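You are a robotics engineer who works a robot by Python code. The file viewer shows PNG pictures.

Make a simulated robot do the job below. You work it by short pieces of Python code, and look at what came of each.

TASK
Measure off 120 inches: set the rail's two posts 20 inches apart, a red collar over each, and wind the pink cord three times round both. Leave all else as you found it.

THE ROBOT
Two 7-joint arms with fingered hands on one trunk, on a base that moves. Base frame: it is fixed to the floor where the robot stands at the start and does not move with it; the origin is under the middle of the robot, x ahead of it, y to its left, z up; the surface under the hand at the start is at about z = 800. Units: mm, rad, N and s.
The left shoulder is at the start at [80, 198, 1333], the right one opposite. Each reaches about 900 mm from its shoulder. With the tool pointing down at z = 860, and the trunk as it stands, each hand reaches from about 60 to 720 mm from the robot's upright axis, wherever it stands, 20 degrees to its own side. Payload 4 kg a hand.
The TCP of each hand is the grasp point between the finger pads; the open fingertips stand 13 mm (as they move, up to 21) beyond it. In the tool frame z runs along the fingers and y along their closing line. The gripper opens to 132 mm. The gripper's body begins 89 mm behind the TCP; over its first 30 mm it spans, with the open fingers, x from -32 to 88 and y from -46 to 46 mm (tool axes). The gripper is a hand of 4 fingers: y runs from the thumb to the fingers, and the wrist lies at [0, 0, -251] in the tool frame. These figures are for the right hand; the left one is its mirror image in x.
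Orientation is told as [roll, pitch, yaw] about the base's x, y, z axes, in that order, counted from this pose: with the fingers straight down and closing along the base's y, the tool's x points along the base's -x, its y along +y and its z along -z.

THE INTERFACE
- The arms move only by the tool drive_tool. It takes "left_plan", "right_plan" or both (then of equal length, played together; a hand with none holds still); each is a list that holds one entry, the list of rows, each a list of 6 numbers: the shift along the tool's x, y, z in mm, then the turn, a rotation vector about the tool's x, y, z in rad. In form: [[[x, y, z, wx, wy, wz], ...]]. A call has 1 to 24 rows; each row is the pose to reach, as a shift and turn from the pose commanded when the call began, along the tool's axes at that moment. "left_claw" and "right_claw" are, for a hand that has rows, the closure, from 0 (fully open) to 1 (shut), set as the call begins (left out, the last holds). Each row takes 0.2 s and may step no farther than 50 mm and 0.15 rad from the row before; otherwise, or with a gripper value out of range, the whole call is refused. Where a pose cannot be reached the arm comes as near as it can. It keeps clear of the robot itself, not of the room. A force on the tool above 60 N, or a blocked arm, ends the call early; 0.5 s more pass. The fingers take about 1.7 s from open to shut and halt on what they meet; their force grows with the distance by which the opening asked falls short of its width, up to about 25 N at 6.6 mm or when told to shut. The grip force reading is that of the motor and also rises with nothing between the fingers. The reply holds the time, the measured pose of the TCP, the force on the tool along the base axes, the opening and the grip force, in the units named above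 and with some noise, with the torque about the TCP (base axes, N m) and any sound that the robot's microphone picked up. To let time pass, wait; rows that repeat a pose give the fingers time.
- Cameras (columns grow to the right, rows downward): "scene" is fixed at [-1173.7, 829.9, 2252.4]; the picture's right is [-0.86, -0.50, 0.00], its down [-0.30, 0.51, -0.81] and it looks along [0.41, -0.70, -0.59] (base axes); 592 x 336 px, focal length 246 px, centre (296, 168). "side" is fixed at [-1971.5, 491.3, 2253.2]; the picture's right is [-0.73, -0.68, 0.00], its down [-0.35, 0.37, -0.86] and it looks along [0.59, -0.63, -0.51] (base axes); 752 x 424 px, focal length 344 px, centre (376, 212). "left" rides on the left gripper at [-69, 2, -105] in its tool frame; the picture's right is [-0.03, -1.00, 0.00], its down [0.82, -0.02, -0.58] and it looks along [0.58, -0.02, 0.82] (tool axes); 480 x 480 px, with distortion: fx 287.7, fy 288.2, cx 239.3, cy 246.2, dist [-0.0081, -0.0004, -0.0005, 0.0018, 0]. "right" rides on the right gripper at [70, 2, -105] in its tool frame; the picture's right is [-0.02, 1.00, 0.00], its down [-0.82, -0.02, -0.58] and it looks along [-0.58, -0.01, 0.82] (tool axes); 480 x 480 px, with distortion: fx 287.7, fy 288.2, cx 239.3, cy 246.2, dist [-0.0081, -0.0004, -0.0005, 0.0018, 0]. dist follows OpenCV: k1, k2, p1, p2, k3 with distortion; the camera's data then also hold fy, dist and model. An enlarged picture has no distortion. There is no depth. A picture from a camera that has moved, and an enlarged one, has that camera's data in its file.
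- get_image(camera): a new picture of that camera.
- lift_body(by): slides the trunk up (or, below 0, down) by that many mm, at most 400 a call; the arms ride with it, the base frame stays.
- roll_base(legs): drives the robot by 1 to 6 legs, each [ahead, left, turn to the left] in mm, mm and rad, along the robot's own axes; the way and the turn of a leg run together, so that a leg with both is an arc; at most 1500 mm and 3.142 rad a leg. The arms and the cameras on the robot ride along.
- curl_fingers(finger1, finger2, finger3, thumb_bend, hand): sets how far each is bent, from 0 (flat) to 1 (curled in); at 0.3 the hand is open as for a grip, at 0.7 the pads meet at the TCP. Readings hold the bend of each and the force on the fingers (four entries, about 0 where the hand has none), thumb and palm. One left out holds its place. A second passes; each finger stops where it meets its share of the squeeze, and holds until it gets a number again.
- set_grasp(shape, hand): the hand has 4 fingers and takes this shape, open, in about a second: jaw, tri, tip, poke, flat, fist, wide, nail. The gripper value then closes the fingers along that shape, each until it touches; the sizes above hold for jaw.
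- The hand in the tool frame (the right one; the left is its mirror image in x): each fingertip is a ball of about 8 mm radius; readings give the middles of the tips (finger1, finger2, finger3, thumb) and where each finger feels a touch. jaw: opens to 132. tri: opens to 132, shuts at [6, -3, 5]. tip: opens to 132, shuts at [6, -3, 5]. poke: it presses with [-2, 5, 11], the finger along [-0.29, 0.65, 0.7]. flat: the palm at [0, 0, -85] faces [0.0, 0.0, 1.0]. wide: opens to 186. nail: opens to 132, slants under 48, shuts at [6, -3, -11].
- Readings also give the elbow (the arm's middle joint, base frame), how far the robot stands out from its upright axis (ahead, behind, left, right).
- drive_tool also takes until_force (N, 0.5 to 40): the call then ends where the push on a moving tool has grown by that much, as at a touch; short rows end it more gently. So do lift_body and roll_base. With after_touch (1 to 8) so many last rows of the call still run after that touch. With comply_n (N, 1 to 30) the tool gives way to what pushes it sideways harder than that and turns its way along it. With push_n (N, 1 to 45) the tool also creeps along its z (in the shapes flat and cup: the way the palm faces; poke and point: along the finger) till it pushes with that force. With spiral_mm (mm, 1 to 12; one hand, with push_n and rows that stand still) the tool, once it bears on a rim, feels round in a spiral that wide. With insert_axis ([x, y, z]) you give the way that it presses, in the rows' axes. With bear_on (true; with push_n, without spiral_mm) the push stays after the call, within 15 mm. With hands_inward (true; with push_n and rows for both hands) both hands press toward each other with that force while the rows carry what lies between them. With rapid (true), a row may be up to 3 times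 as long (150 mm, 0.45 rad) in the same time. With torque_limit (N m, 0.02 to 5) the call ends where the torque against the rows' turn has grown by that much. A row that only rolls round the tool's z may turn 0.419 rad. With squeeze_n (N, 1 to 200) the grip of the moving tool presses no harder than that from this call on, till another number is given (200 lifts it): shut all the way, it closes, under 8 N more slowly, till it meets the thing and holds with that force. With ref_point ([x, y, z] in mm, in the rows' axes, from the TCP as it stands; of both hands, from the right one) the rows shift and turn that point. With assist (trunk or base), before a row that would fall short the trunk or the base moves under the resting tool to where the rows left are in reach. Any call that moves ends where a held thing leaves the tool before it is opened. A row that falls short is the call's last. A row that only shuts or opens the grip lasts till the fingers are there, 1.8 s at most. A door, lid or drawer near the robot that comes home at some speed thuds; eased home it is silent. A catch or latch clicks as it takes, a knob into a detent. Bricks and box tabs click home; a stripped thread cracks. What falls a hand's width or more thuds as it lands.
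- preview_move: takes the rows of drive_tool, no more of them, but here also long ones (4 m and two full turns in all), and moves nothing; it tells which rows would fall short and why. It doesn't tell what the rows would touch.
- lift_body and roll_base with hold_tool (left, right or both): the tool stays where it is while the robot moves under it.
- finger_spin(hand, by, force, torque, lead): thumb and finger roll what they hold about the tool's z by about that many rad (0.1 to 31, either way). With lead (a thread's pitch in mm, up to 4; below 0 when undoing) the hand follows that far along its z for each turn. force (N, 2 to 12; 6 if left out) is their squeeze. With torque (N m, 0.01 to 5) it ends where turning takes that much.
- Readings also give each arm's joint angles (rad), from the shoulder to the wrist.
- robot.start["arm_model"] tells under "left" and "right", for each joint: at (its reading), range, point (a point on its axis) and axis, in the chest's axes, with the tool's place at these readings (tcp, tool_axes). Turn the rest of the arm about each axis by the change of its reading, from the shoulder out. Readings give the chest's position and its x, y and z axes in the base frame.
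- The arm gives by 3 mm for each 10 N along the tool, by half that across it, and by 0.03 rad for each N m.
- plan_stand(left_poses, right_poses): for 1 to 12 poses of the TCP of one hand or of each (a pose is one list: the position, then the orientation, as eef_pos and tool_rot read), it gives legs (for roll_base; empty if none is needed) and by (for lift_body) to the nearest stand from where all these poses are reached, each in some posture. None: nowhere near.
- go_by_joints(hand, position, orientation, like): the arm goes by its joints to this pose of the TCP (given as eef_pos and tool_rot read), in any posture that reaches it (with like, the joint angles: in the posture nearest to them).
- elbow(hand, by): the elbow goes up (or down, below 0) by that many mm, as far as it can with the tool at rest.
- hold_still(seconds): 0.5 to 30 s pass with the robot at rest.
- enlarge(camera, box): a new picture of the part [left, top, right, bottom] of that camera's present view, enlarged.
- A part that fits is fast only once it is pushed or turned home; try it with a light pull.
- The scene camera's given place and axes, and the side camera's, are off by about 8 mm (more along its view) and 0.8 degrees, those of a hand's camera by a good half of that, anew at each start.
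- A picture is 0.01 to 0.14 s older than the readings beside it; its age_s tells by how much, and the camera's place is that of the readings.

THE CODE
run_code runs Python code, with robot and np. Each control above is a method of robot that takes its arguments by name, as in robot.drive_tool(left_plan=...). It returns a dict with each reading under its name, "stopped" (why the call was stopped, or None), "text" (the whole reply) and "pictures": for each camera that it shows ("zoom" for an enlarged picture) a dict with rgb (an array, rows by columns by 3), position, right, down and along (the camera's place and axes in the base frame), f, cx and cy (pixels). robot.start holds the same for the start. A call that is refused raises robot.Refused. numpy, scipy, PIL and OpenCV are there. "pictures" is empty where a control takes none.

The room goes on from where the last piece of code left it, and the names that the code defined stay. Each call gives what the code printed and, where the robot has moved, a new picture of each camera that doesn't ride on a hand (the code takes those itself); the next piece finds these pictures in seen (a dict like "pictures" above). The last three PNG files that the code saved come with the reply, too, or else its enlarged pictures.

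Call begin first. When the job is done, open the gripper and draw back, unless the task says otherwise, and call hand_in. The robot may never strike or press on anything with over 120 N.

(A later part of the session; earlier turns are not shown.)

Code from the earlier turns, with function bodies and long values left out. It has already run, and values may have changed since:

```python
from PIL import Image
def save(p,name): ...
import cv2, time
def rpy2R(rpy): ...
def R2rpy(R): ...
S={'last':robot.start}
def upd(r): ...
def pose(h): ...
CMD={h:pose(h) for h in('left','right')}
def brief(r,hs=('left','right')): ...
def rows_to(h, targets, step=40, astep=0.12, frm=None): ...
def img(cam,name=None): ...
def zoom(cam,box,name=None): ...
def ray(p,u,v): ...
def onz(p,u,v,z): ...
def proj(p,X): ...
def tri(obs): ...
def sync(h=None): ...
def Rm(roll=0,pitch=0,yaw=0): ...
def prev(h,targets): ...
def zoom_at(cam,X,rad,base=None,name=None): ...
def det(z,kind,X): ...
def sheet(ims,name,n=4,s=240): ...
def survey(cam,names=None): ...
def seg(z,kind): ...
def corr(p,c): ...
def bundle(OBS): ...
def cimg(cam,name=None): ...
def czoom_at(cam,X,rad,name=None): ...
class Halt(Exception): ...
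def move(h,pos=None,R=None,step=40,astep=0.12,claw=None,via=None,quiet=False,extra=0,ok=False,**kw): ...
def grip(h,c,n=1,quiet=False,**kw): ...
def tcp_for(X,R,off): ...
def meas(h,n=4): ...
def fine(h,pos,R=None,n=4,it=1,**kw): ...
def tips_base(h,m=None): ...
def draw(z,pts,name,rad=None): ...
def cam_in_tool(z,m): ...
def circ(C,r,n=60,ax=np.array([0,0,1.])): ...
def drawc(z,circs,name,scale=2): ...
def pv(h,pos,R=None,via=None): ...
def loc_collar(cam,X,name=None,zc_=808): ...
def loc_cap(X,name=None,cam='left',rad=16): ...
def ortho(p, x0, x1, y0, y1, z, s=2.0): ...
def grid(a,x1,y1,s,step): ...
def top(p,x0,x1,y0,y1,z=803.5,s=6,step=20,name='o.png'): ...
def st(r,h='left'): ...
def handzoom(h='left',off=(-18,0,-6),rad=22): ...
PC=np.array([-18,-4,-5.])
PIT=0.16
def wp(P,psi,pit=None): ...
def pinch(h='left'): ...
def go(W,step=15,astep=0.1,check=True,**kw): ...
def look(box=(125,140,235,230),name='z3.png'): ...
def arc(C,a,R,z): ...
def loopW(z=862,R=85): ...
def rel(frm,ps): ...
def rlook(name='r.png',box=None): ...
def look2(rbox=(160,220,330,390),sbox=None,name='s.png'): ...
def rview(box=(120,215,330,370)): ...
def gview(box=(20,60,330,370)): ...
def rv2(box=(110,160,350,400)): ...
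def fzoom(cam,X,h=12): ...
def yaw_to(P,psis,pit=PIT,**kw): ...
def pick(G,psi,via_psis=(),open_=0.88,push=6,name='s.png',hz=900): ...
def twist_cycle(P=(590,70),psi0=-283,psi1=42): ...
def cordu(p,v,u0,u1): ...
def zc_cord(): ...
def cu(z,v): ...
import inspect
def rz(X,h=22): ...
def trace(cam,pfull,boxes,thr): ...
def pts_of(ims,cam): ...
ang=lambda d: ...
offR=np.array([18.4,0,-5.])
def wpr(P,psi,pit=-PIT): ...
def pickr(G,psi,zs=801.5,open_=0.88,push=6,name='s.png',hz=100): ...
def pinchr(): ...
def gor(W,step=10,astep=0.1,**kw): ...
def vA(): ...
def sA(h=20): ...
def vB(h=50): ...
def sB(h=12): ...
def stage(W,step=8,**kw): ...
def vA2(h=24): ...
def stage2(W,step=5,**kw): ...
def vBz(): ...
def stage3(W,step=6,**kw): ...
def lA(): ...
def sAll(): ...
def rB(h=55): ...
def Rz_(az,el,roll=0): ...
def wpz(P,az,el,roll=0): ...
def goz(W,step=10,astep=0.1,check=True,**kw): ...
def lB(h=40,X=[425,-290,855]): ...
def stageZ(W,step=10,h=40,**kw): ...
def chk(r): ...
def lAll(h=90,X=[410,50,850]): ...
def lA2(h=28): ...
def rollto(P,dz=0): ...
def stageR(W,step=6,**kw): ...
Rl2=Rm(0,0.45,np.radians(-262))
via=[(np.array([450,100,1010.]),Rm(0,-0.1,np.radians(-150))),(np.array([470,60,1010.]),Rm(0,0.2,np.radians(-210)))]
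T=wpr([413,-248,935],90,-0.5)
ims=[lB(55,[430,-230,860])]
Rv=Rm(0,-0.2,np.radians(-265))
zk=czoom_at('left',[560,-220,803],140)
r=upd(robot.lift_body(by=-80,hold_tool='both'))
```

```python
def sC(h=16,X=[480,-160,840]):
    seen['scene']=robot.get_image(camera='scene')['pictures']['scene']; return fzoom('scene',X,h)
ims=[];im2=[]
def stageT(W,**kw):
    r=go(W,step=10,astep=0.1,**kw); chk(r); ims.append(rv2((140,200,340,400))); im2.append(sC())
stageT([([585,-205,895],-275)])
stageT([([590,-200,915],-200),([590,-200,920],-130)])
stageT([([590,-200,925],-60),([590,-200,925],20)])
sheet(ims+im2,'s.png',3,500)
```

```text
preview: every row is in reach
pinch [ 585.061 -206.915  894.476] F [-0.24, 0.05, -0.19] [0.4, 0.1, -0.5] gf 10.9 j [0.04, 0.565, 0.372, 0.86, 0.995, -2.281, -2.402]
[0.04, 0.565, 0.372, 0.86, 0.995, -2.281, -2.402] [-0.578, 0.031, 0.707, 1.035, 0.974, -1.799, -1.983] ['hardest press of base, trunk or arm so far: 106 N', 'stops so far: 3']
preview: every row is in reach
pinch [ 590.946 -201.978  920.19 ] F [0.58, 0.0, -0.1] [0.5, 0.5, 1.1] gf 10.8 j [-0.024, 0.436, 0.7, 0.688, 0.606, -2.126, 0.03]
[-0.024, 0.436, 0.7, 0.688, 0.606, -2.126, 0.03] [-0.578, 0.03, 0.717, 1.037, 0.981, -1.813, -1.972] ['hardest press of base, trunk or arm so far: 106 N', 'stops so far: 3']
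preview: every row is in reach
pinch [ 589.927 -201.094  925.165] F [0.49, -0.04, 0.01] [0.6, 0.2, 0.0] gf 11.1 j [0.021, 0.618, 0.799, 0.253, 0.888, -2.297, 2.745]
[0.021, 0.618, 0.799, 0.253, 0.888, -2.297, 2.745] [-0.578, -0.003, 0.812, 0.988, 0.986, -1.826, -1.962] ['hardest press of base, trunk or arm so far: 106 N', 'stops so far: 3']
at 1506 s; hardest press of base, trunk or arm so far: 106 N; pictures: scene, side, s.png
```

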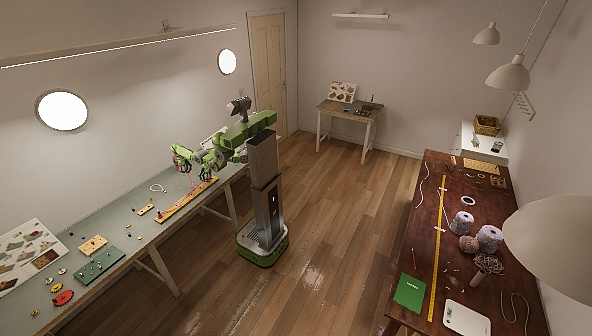

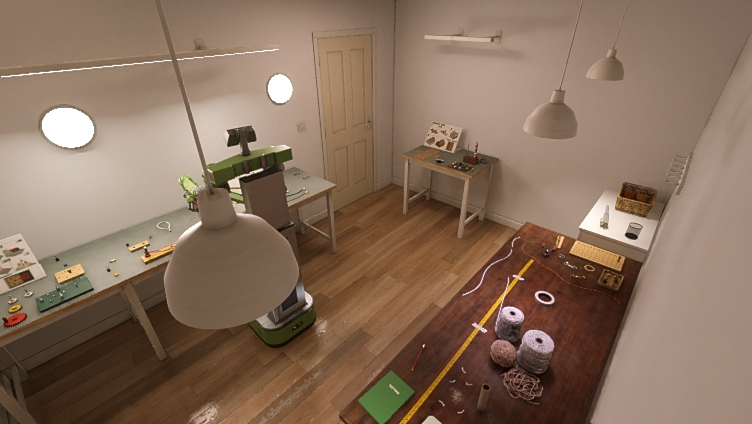

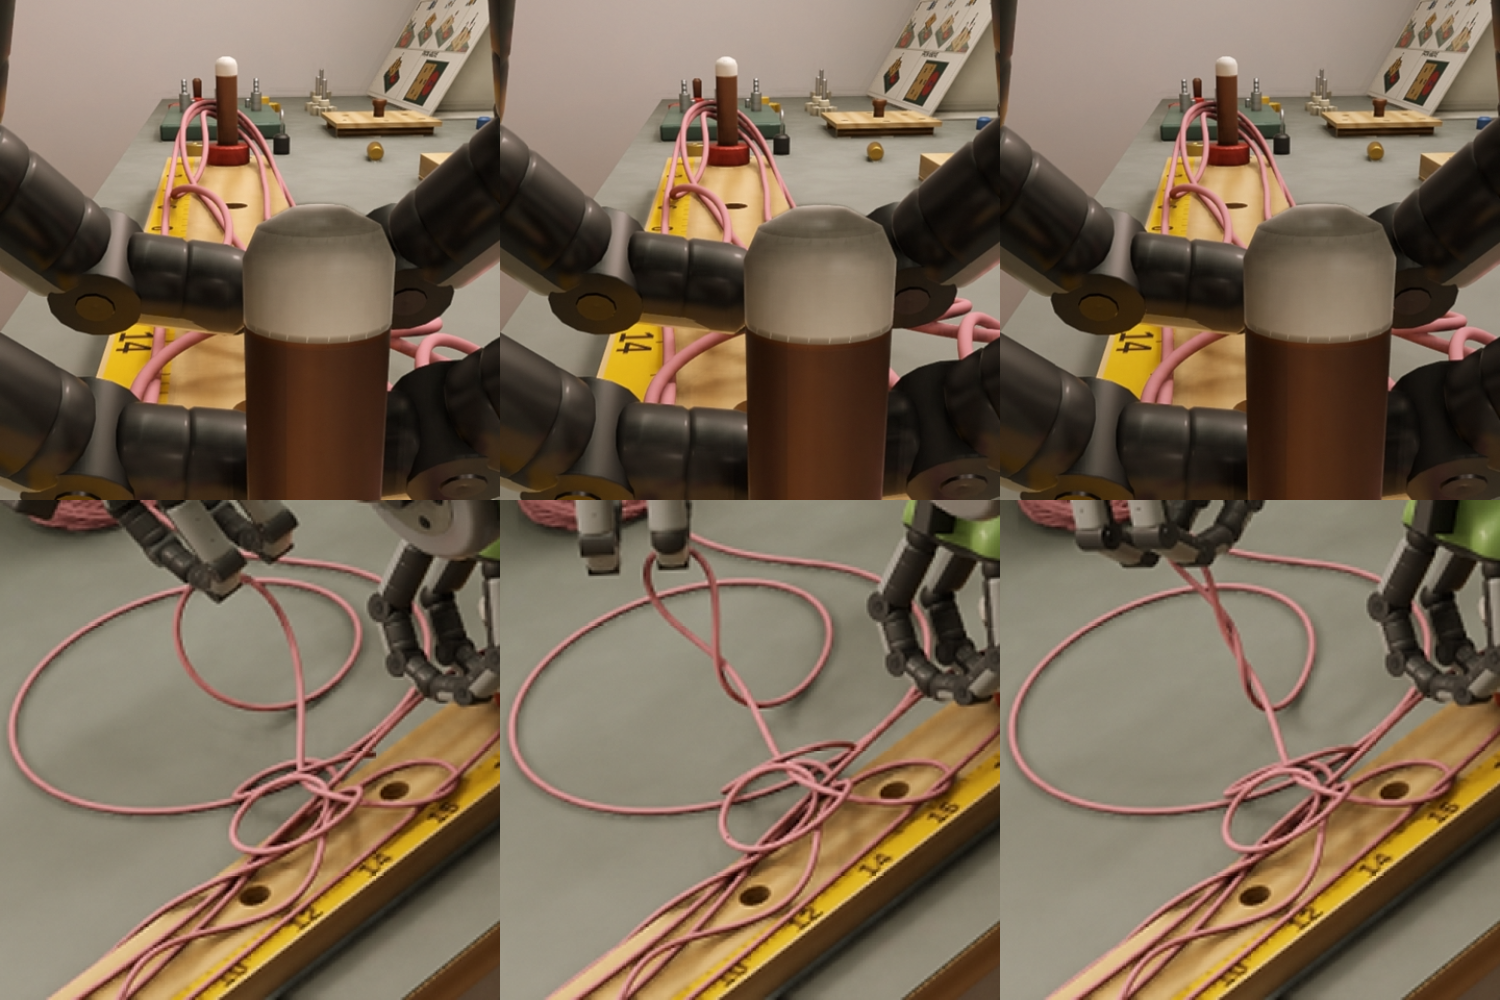

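```python
r=go([([575,-150,895],28),([550,-100,850],28),([538,-80,818],28)],step=8); chk(r)
go([([538,-80,807],28)],step=3,check=False,until_force=2.5,ok=True)
grip('left',0.88,n=4,quiet=True)
move('left',CMD['left'][0]+[0,0,25],step=6,quiet=True)
move('left',CMD['left'][0]+[0,0,90],step=20,claw=0.2,quiet=True)
via=[(np.array([540,-80,960.]),Rm(0,0.1,np.radians(-60))),(np.array([540,-80,970.]),Rm(0,0.0,np.radians(-160)))]
Rv=Rm(0,-0.15,np.radians(-255))
assert pv('left',[535,-90,975],Rv,via=via)
r=move('left',[535,-90,975],Rv,via=via,step=20,astep=0.14,quiet=True,extra=2); chk(r)
zk=czoom_at('left',[500,-140,820],170)
top(zk,350,660,-290,10,z=820,s=3.4)
```

```text
preview: every row is in reach
pinch [539.766 -80.482 818.1  ] F [0.15, 0.21, -0.09] [1.1, 0.0, -0.4] gf 11.1 j [0.253, 0.421, 0.723, 0.403, 0.745, -2.096, 2.519]
[0.253, 0.421, 0.723, 0.403, 0.745, -2.096, 2.519] [-0.578, -0.005, 0.822, 0.99, 0.993, -1.841, -1.95] ['hardest press of base, trunk or arm so far: 106 N', 'stops so far: 3']
pinch [539.466 -80.182 807.6  ] F [-0.14, -0.08, -0.3] [-0.6, -0.1, -0.3] gf 11.4 j [0.25, 0.433, 0.684, 0.403, 0.723, -2.058, 2.498]
preview: every row is in reach
[0.148, 0.304, 0.956, 0.707, 0.897, -2.602, -2.028] [-0.578, 0.056, 0.653, 1.089, 0.988, -1.829, -1.958] ['hardest press of base, trunk or arm so far: 106 N', 'stops so far: 3']
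at 1525 s; hardest press of base, trunk or arm so far: 106 N; pictures: scene, side, o.png
```

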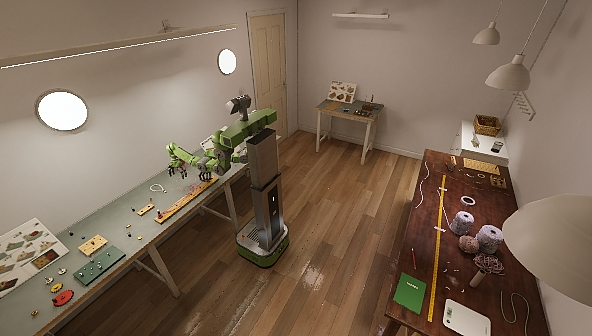

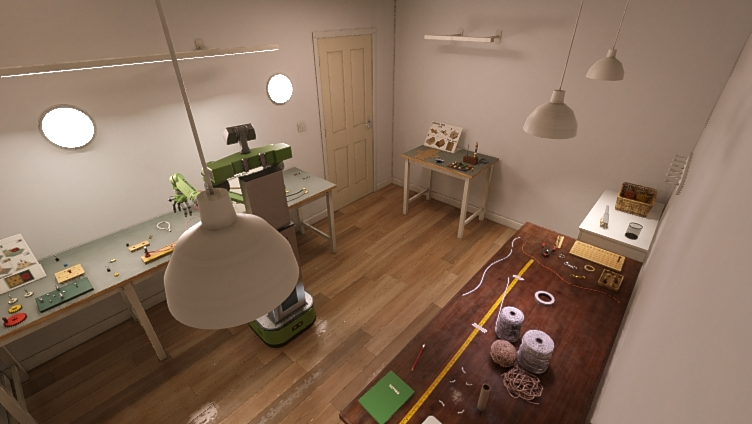

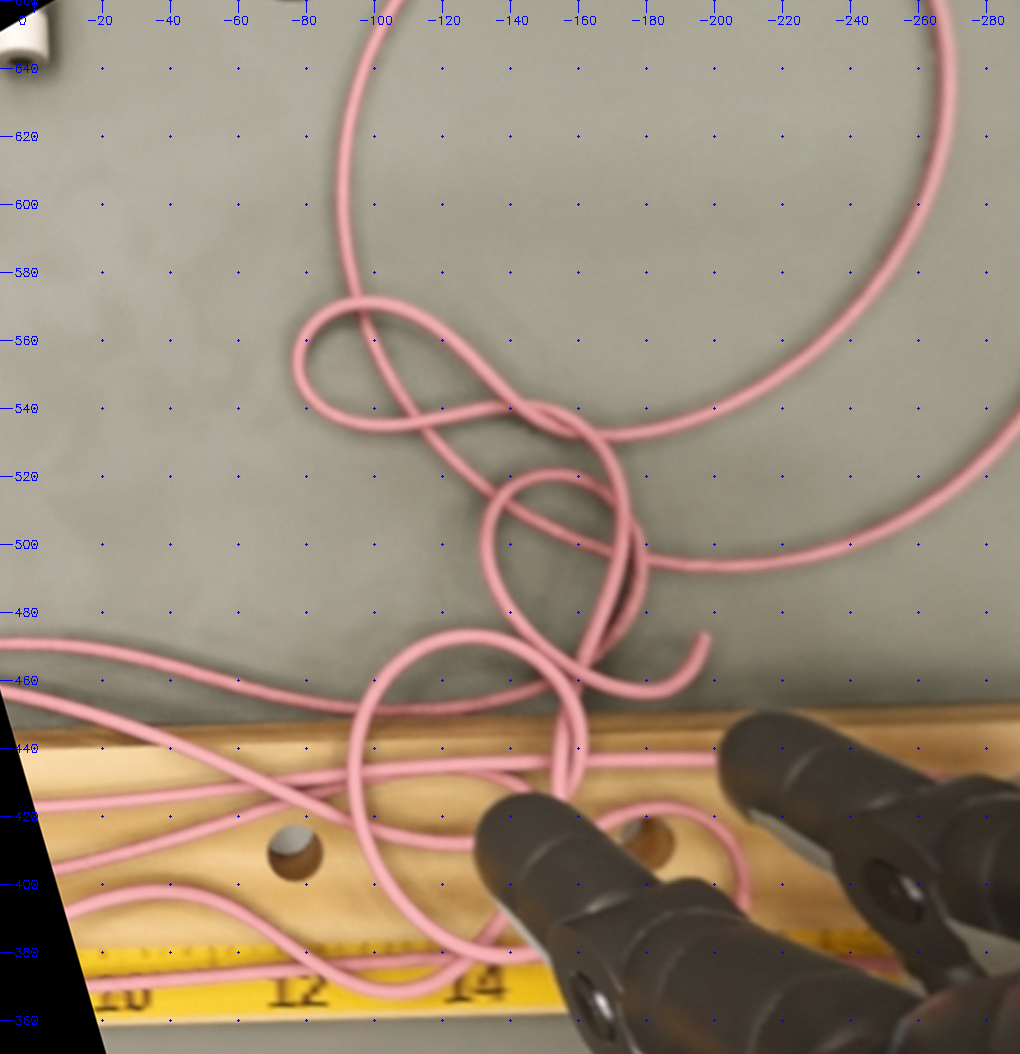

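```python
zk=czoom_at('left',[553,-95,805],50)
top(zk,505,605,-150,-50,z=805,s=7,step=10)
```

```text
at 1525 s; hardest press of base, trunk or arm so far: 106 N; pictures: o.png
```

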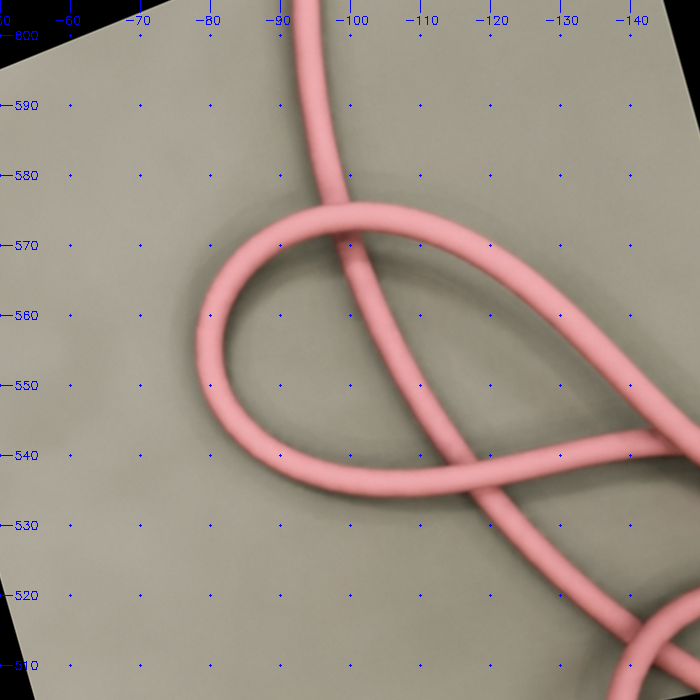

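```python
r=upd(robot.hold_still(seconds=0.5)); print(r['text'])
a=zoom('scene',[145,160,225,225])['rgb']; Image.fromarray(a).save('a.png')
L=cimg('left'); R_=cimg('right')
Image.fromarray(np.hstack([L['rgb'][::-1,::-1],R_['rgb'][::-1,::-1]])).save('b.png')
Image.fromarray(robot.get_image(camera='scene')['pictures']['scene']['rgb']).save('c.png')
print(PIT,PC,offR)
```

```text
time: 1525.7
left_eef_pos: [536.5, -91.4, 975.7]
left_tool_rot: [-0.003, -0.155, 1.83]
left_force: [-0.4, 0.8, 0.4]
left_mean force: [0.0, 0.24, -0.09]
left_ft_torque: [0.0, -0.01, 0.0]
left_grip_width: 104.9
left_grasp_force: 0.1
left_shape: nail
left_bend: [0.38, 0.38, 0.38, 0.39]
left_finger forces: [0.1, 0.0, 0.0, 0.0, 0.1, 0.0]
left_fingertips: [[-18.1, 60.2, 5.0], [17.7, 61.5, 4.3], [18.7, -59.8, 5.5], [-19.4, -61.9, 5.7]]
left_joint angles: [0.148, 0.302, 0.956, 0.709, 0.897, -2.602, -2.028]
left_elbow: [255.2, -173.5, 1141.6]
right_eef_pos: [411.8, -233.1, 856.9]
right_tool_rot: [-0.001, -0.498, 1.573]
right_force: [0.9, -0.5, -0.1]
right_mean force: [-0.24, 0.02, 0.24]
right_ft_torque: [-0.03, 0.01, 0.02]
right_grip_width: 0.0
right_grasp_force: 7.7
right_shape: nail
right_bend: [0.76, 0.76, 0.75, 0.86]
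right_finger forces: [0.1, 0.1, 0.0, 0.0, 0.0, 0.1]
right_fingertips: [[17.6, 3.8, -10.7], [-18.1, 4.6, -9.4], [-17.8, -5.3, -9.7], [18.3, -7.1, -10.9]]
right_joint angles: [-0.578, 0.056, 0.653, 1.089, 0.988, -1.829, -1.96]
right_elbow: [150.9, -521.9, 1045.7]
trunk travel left (down, up): [-728.0, 112.0]
robot x, y, heading: [-50.5, -398.7, -0.005]
stands out: [665.0, 275.0, 386.0, 290.0]
chest position: [-46.4, -399.8, 1317.4]
chest axes: [[1.0, -0.0049, -0.0027], [0.0049, 1.0, -0.0009], [0.0027, 0.0009, 1.0]]
hardest press of base, trunk or arm so far: 106 N
stops so far: 3
0.16 [-18.   -1.3  -5. ] [18.4  0.  -5. ]
at 1526 s; hardest press of base, trunk or arm so far: 106 N; pictures: scene, side, a.png, b.png, c.png
```

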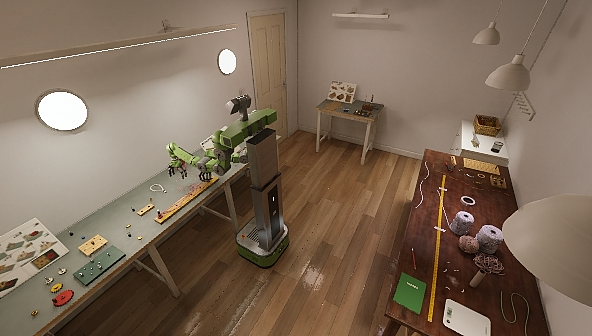

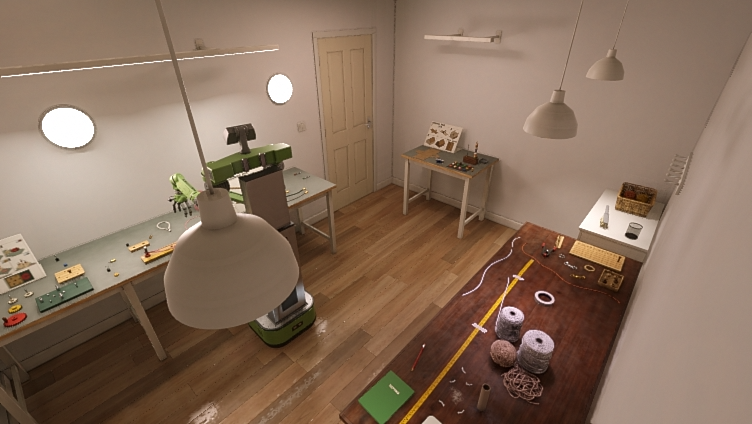

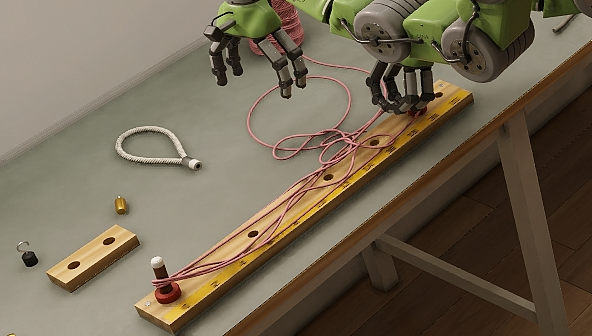

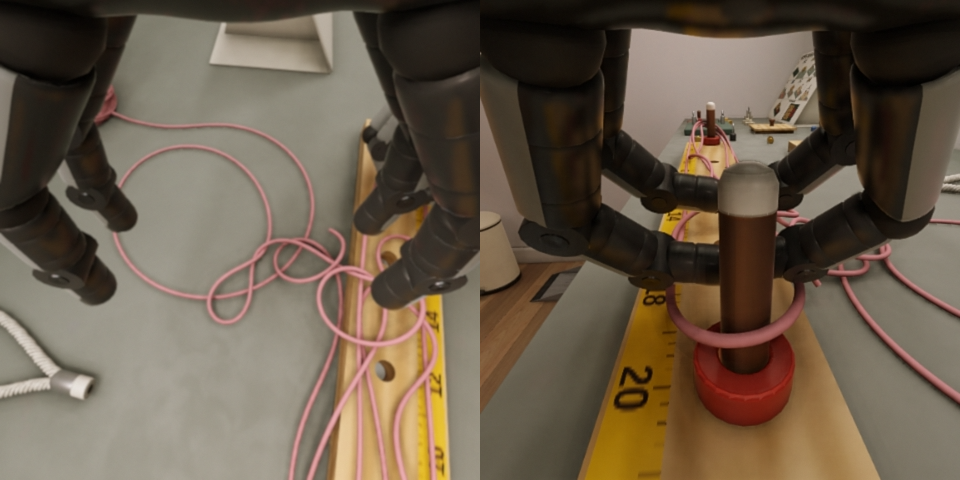

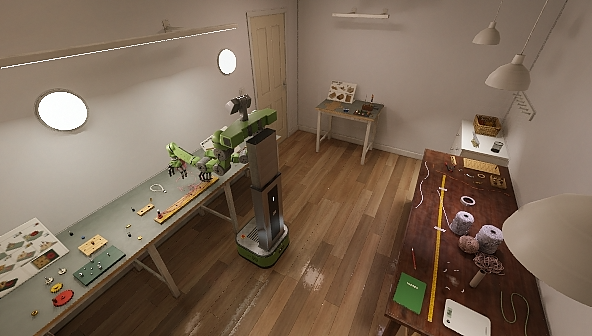

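```python
p=cimg('left')
u,v=proj(p,[490,-130,820]); print(u,v)
h=110
z=zoom('left',[u-h,v-h,u+h,v+h])
Image.fromarray(z['rgb'][::-1,::-1].copy()).resize((900,900),Image.BICUBIC).save('a.png')
top(z,380,620,-260,-20,z=806,s=4,step=20,name='b.png')
```

```text
177.6181960649679 193.93717792883191
at 1526 s; hardest press of base, trunk or arm so far: 106 N; pictures: a.png, b.png
```

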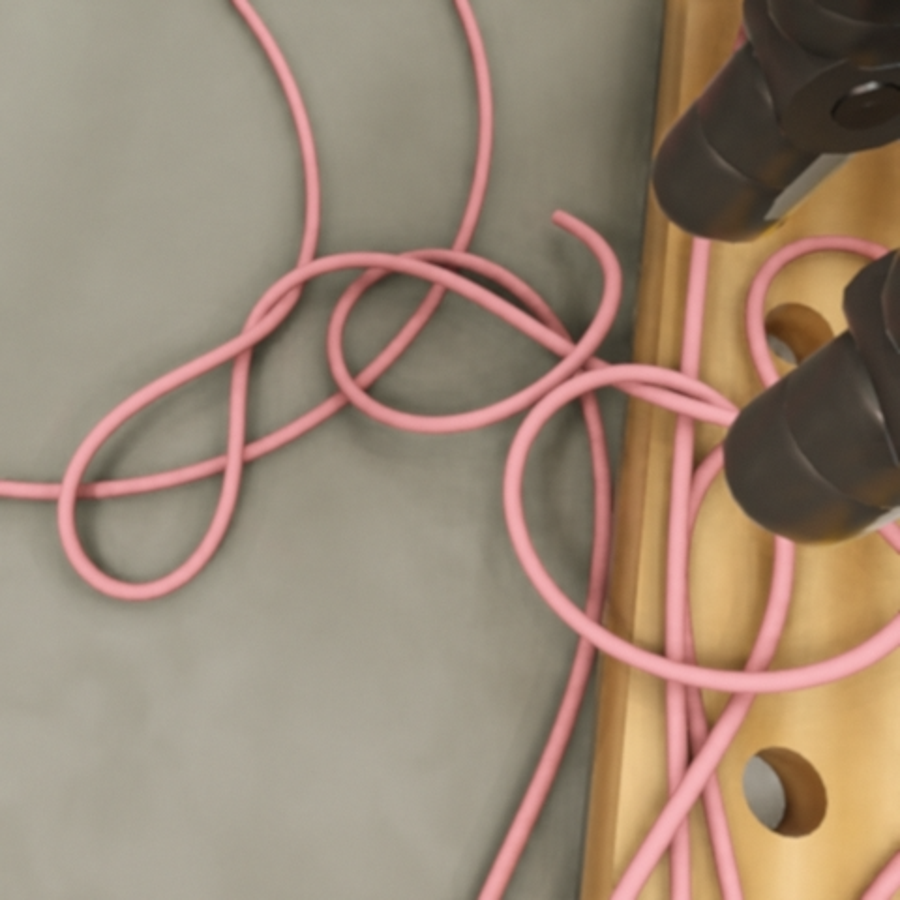

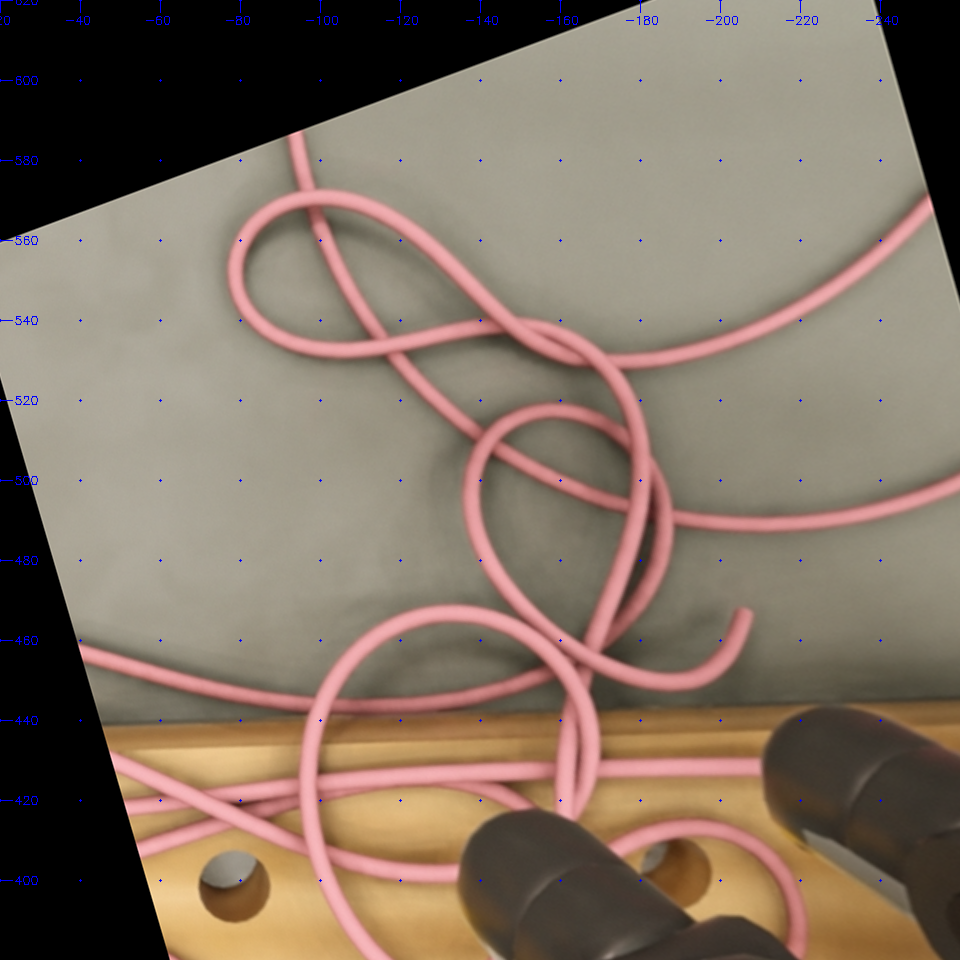

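```python
sync()
pick([563,-81.5],-203)
chk(S['last'])
```

```text
preview: every row is in reach
t 1533.2 None pos [581.3, -88.9, 800.4] F [-1.3, 0.3, 7.3] [-1.02, -0.17, 4.43] w 15.8 gf 0.0 ff [3.4, 0.1, 0.1, 0.0, 3.8, 0.0] tips [-18.4, 14.5, -10.8] [-19.1, -13.9, -10.9]
t 1536.0 None pos [582.1, -89.3, 800.2] F [1.2, 0.4, 4.7] [-0.74, 0.11, 5.88] w 0.0 gf 5.2 ff [1.6, 0.1, 0.0, 0.0, 2.5, 0.1] tips [-17.7, 7.0, -10.6] [-19.3, -8.4, -10.4]
t 1540.8 None pos [578.4, -88.9, 834.8] F [0.4, 0.7, 0.0] [0.08, 0.22, 0.24] w 0.0 gf 11.6 ff [0.0, 0.0, 0.1, 0.1, 0.1, 0.0] tips [-17.7, 7.6, -10.1] [-19.6, -7.9, -10.0]
[0.258, 0.353, 0.628, 0.665, 0.681, -1.838, -1.646]
[0.258, 0.353, 0.628, 0.665, 0.681, -1.838, -1.646] [-0.578, 0.054, 0.653, 1.089, 0.988, -1.829, -1.96] ['hardest press of base, trunk or arm so far: 106 N', 'stops so far: 3']
at 1541 s; hardest press of base, trunk or arm so far: 106 N; pictures: scene, side, s.png
```

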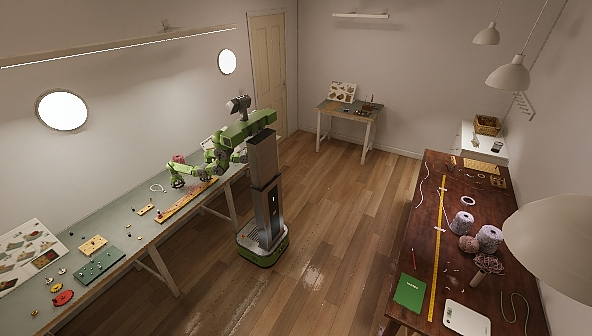

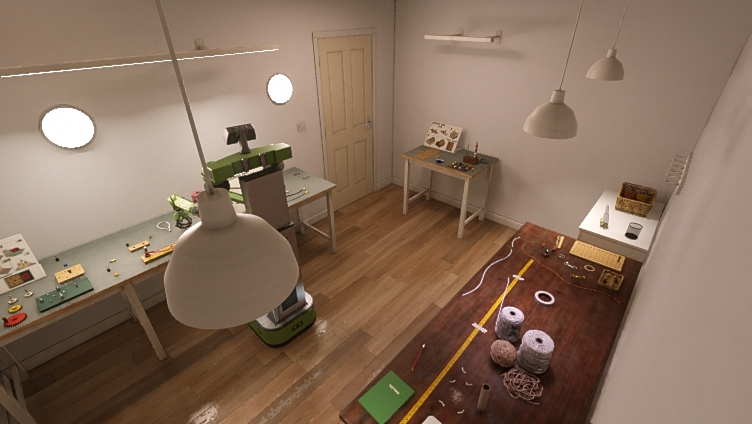

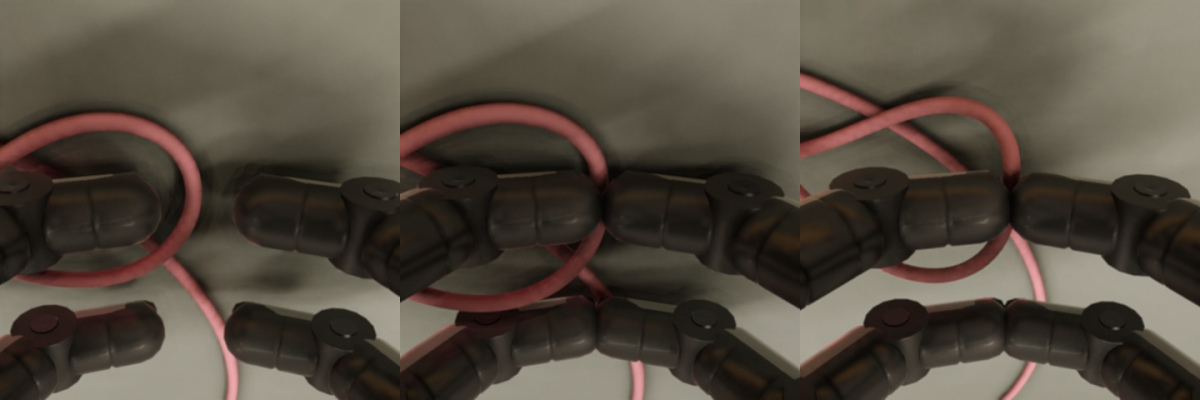

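```python
def sc(box=(145,160,225,225)): return zoom('scene',list(box))['rgb']
r=go([([540,-110,900],-203),([500,-130,980],-203)],step=12); chk(r)
a=sC(20,[470,-150,880])
Image.fromarray(cv2.resize(a,(800,800),interpolation=cv2.INTER_CUBIC)).save('a.png')
L=cimg('left'); R_=cimg('right')
Image.fromarray(np.hstack([L['rgb'][::-1,::-1],R_['rgb'][::-1,::-1]])).save('b.png')
```

```text
preview: every row is in reach
pinch [ 502.084 -131.187  981.125] F [-0.28, -0.2, 0.61] [-1.1, 0.9, -0.4] gf 11.4 j [0.18, -0.035, 1.272, 0.782, 1.004, -2.409, -1.201]
[0.18, -0.035, 1.272, 0.782, 1.004, -2.409, -1.201] [-0.576, 0.056, 0.653, 1.087, 0.988, -1.829, -1.96] ['hardest press of base, trunk or arm so far: 106 N', 'stops so far: 3']
at 1545 s; hardest press of base, trunk or arm so far: 106 N; pictures: scene, side, a.png, b.png
```

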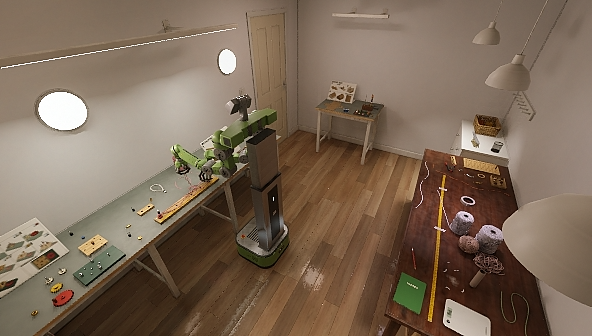

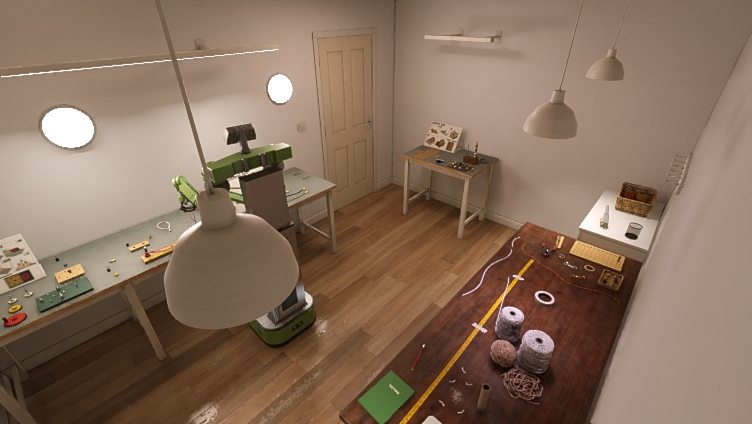

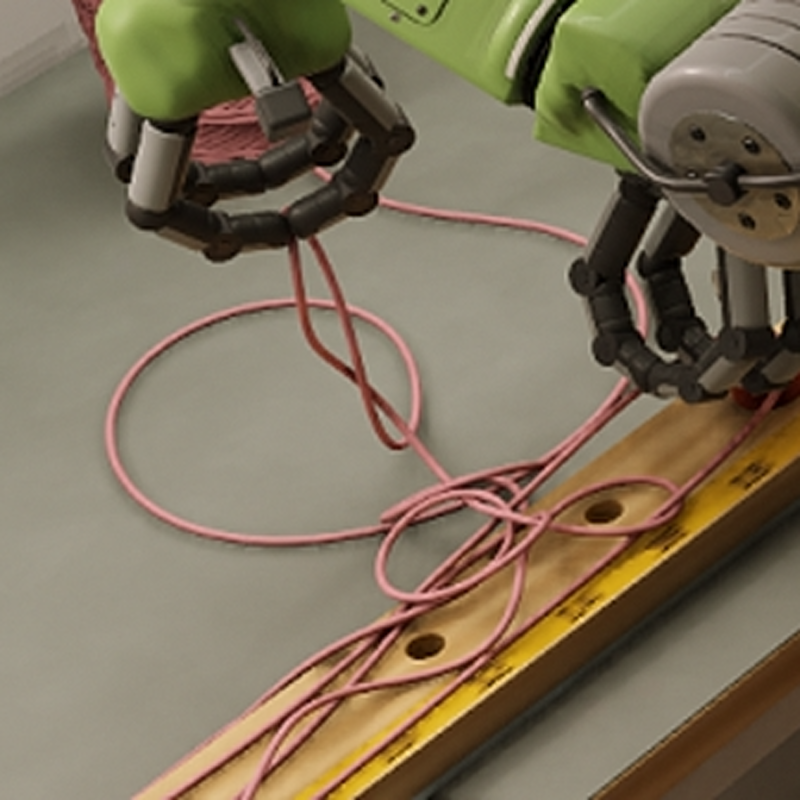

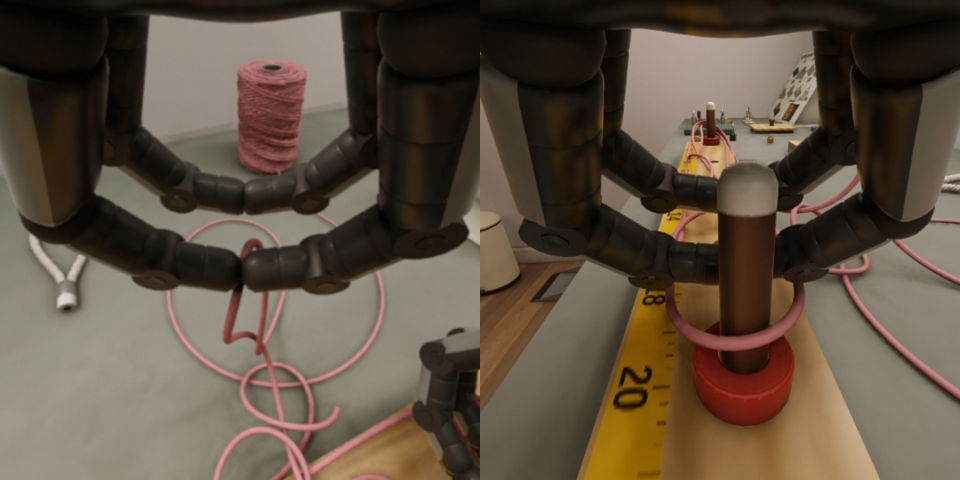

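```python
r=upd(robot.roll_base(legs=[[-80,0,0]],hold_tool='both')); sync(); print(r['stopped'],r['robot x, y, heading'],r['left_eef_pos'],r['right_eef_pos']); chk(r)
r=go([([450,-120,1020],-190)],step=10); chk(r)
def both(X=[450,-150,880],h=18):
    a=sC(h,X)
    L=cimg('left')
    Image.fromarray(np.hstack([cv2.resize(a,(700,700),interpolation=cv2.INTER_CUBIC),cv2.resize(L['rgb'][::-1,::-1].copy(),(700,700),interpolation=cv2.INTER_CUBIC)])).save('a.png')
both()
```

```text
None [-132.3, -401.4, -0.013] [520.7, -137.9, 980.1] [413.9, -235.0, 858.7]
[0.152, 0.387, 0.949, 0.586, 0.88, -2.234, -1.302] [-0.492, 0.379, 0.485, 0.824, 0.974, -1.74, -2.122] ['hardest press of base, trunk or arm so far: 106 N', 'stops so far: 3']
preview: every row is in reach
pinch [ 449.536 -120.202 1018.775] F [0.13, -0.11, 0.17] [-1.1, -0.4, -0.1] gf 10.6 j [0.187, 0.11, 1.306, 0.625, 0.977, -2.41, -0.986]
[0.187, 0.11, 1.306, 0.625, 0.977, -2.41, -0.986] [-0.494, 0.379, 0.485, 0.824, 0.972, -1.74, -2.121] ['hardest press of base, trunk or arm so far: 106 N', 'stops so far: 3']
at 1549 s; hardest press of base, trunk or arm so far: 106 N; pictures: scene, side, a.png
```

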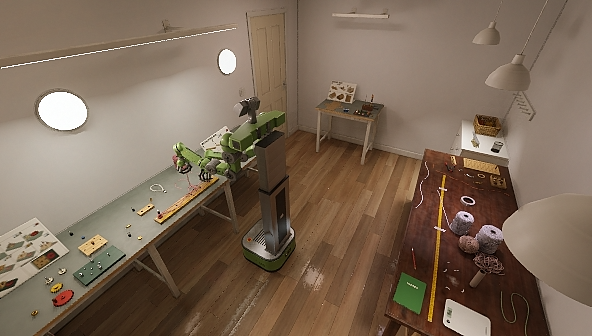

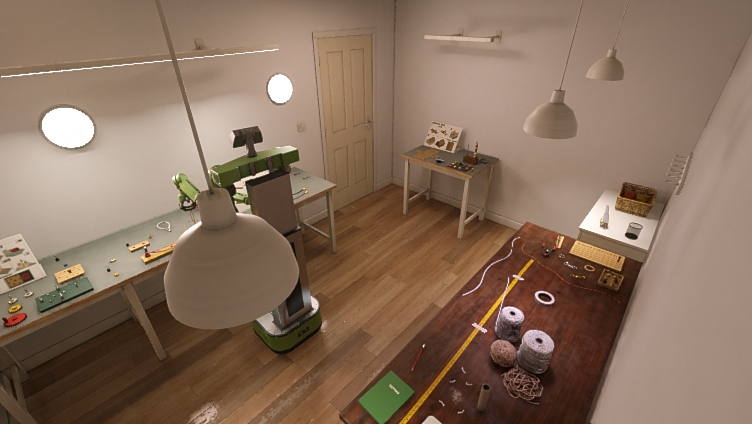

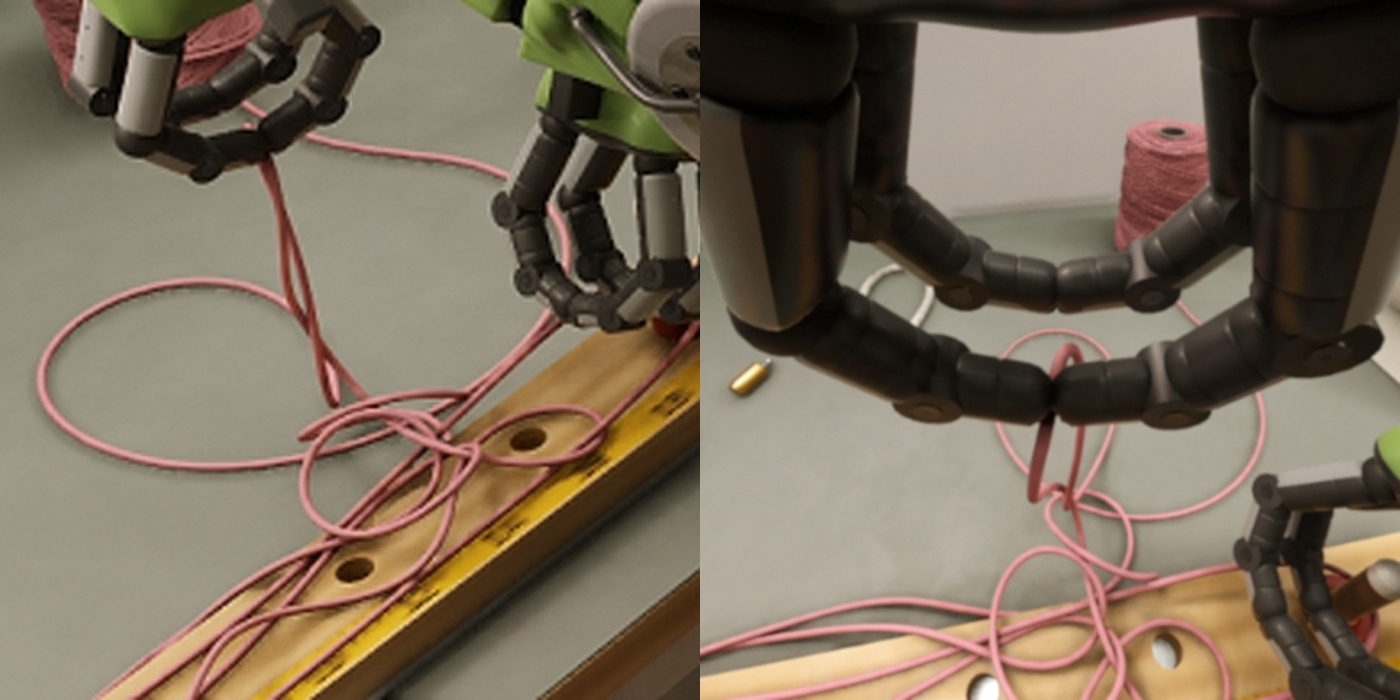

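```python
r=go([([400,-110,1060],-180)],step=8); chk(r)
both([430,-150,880],18)
```

```text
preview: every row is in reach
pinch [ 399.936 -110.278 1059.587] F [-0.2, -0.63, -0.07] [-0.1, -0.5, 0.1] gf 11.2 j [0.218, -0.091, 1.614, 0.607, 1.098, -2.597, -0.71]
[0.218, -0.091, 1.614, 0.607, 1.098, -2.597, -0.71] [-0.494, 0.375, 0.494, 0.827, 0.977, -1.751, -2.112] ['hardest press of base, trunk or arm so far: 106 N', 'stops so far: 3']
at 1551 s; hardest press of base, trunk or arm so far: 106 N; pictures: scene, side, a.png
```

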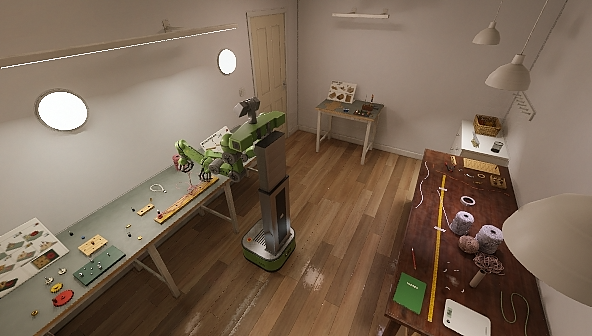

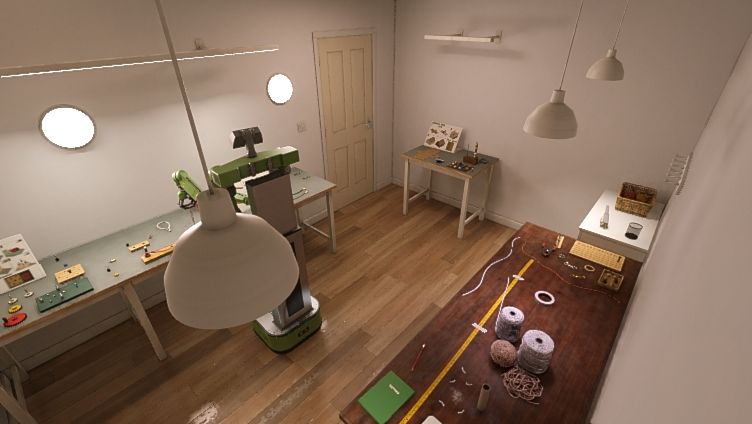

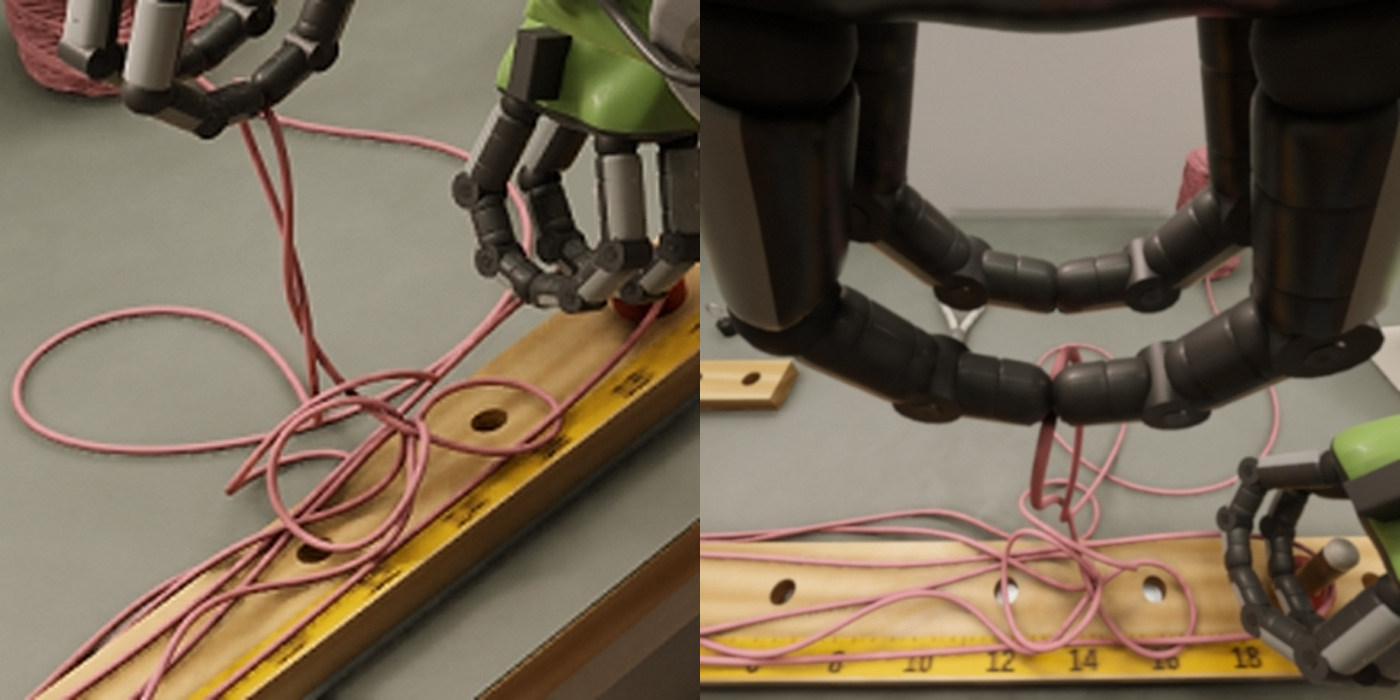

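```python
def lz(X,h=70,name='b.png',s=900):
    p=cimg('left'); u,v=proj(p,X)
    u=min(max(u,h),480-h); v=min(max(v,h),480-h)
    z=zoom('left',[u-h,v-h,u+h,v+h]); a=z['rgb'][::-1,::-1].copy()
    Image.fromarray(cv2.resize(a,(s,s),interpolation=cv2.INTER_CUBIC)).save(name); return z
z1=lz([425,-150,850],70)
a=sC(9,[430,-140,870]); Image.fromarray(cv2.resize(a,(800,800),interpolation=cv2.INTER_CUBIC)).save('a.png')
```

```text
at 1551 s; hardest press of base, trunk or arm so far: 106 N; pictures: b.png, a.png
```

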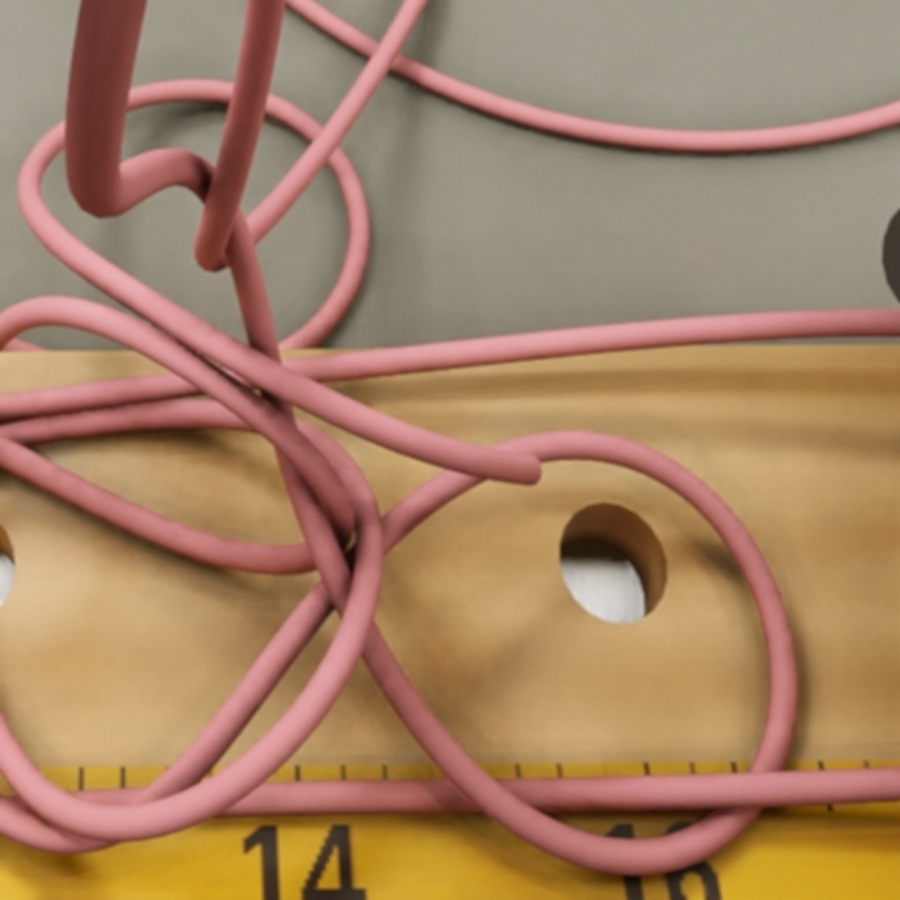

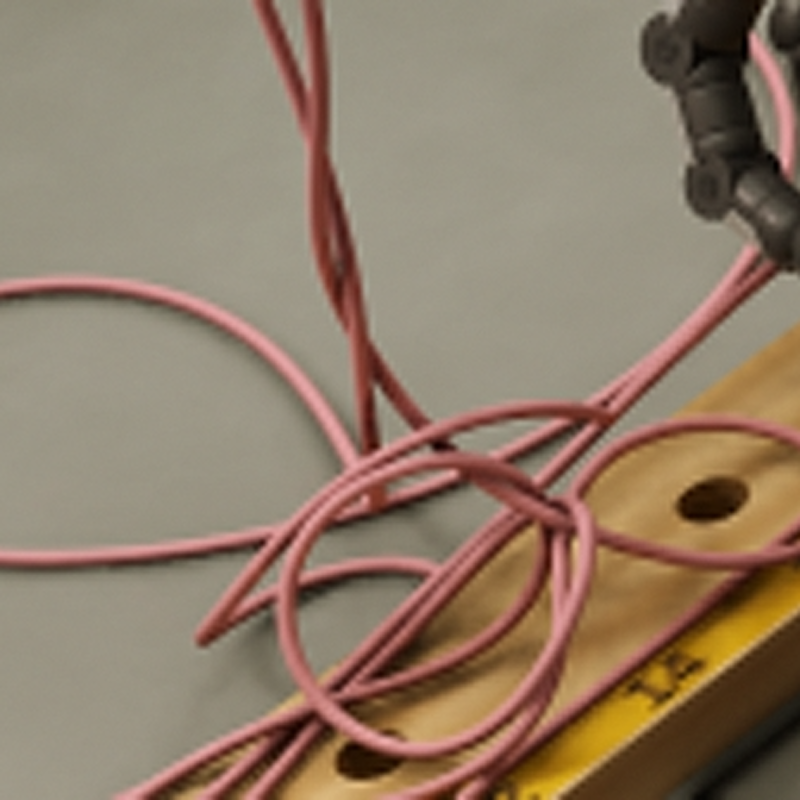

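```python
ims=[]
def snap(X=[425,-150,860],h=80,hs=14,Xs=[430,-140,880]):
    p=cimg('left'); u,v=proj(p,X)
    u=min(max(u,h),480-h); v=min(max(v,h),480-h)
    a=zoom('left',[u-h,v-h,u+h,v+h])['rgb'][::-1,::-1].copy()
    return [a,sC(hs,Xs)]
for P in ([385,-115,1090],[375,-120,1120]):
    r=go([(P,-175)],step=6); chk(r); ims+=snap()
sheet(ims,'a.png',2,600)
```

```text
preview: every row is in reach
pinch [ 385.295 -115.49  1090.687] F [-0.2, 0.48, -0.21] [0.1, -0.1, -0.9] gf 10.8 j [0.208, -0.112, 1.689, 0.627, 1.253, -2.798, -0.442]
[0.208, -0.112, 1.689, 0.627, 1.253, -2.798, -0.442] [-0.494, 0.368, 0.515, 0.805, 0.972, -1.74, -2.122] ['hardest press of base, trunk or arm so far: 106 N', 'stops so far: 3']
preview: left hand would fall short: row 1 (row 1: joint 3, 6 at its end (1 is at the shoulder); short by 27.0 mm and 0.0 rad; the last pose is in reach with the trunk moved by 50.0 mm; with assist the robot looks for a place from which the rows are in reach)
Traceback (most recent call last):
  File "code211", line 8, in <module>
    r=go([(P,-175)],step=6); chk(r); ims+=snap()
  File "code64", line 13, in go
    assert pv('left',T[-1][0],T[-1][1],via=T[:-1])
           ~~^^^^^^^^^^^^^^^^^^^^^^^^^^^^^^^^^^^^^
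AssertionError
at 1553 s; hardest press of base, trunk or arm so far: 106 N; pictures: scene, side, 2337_zoom.png, 2339_zoom.png
```

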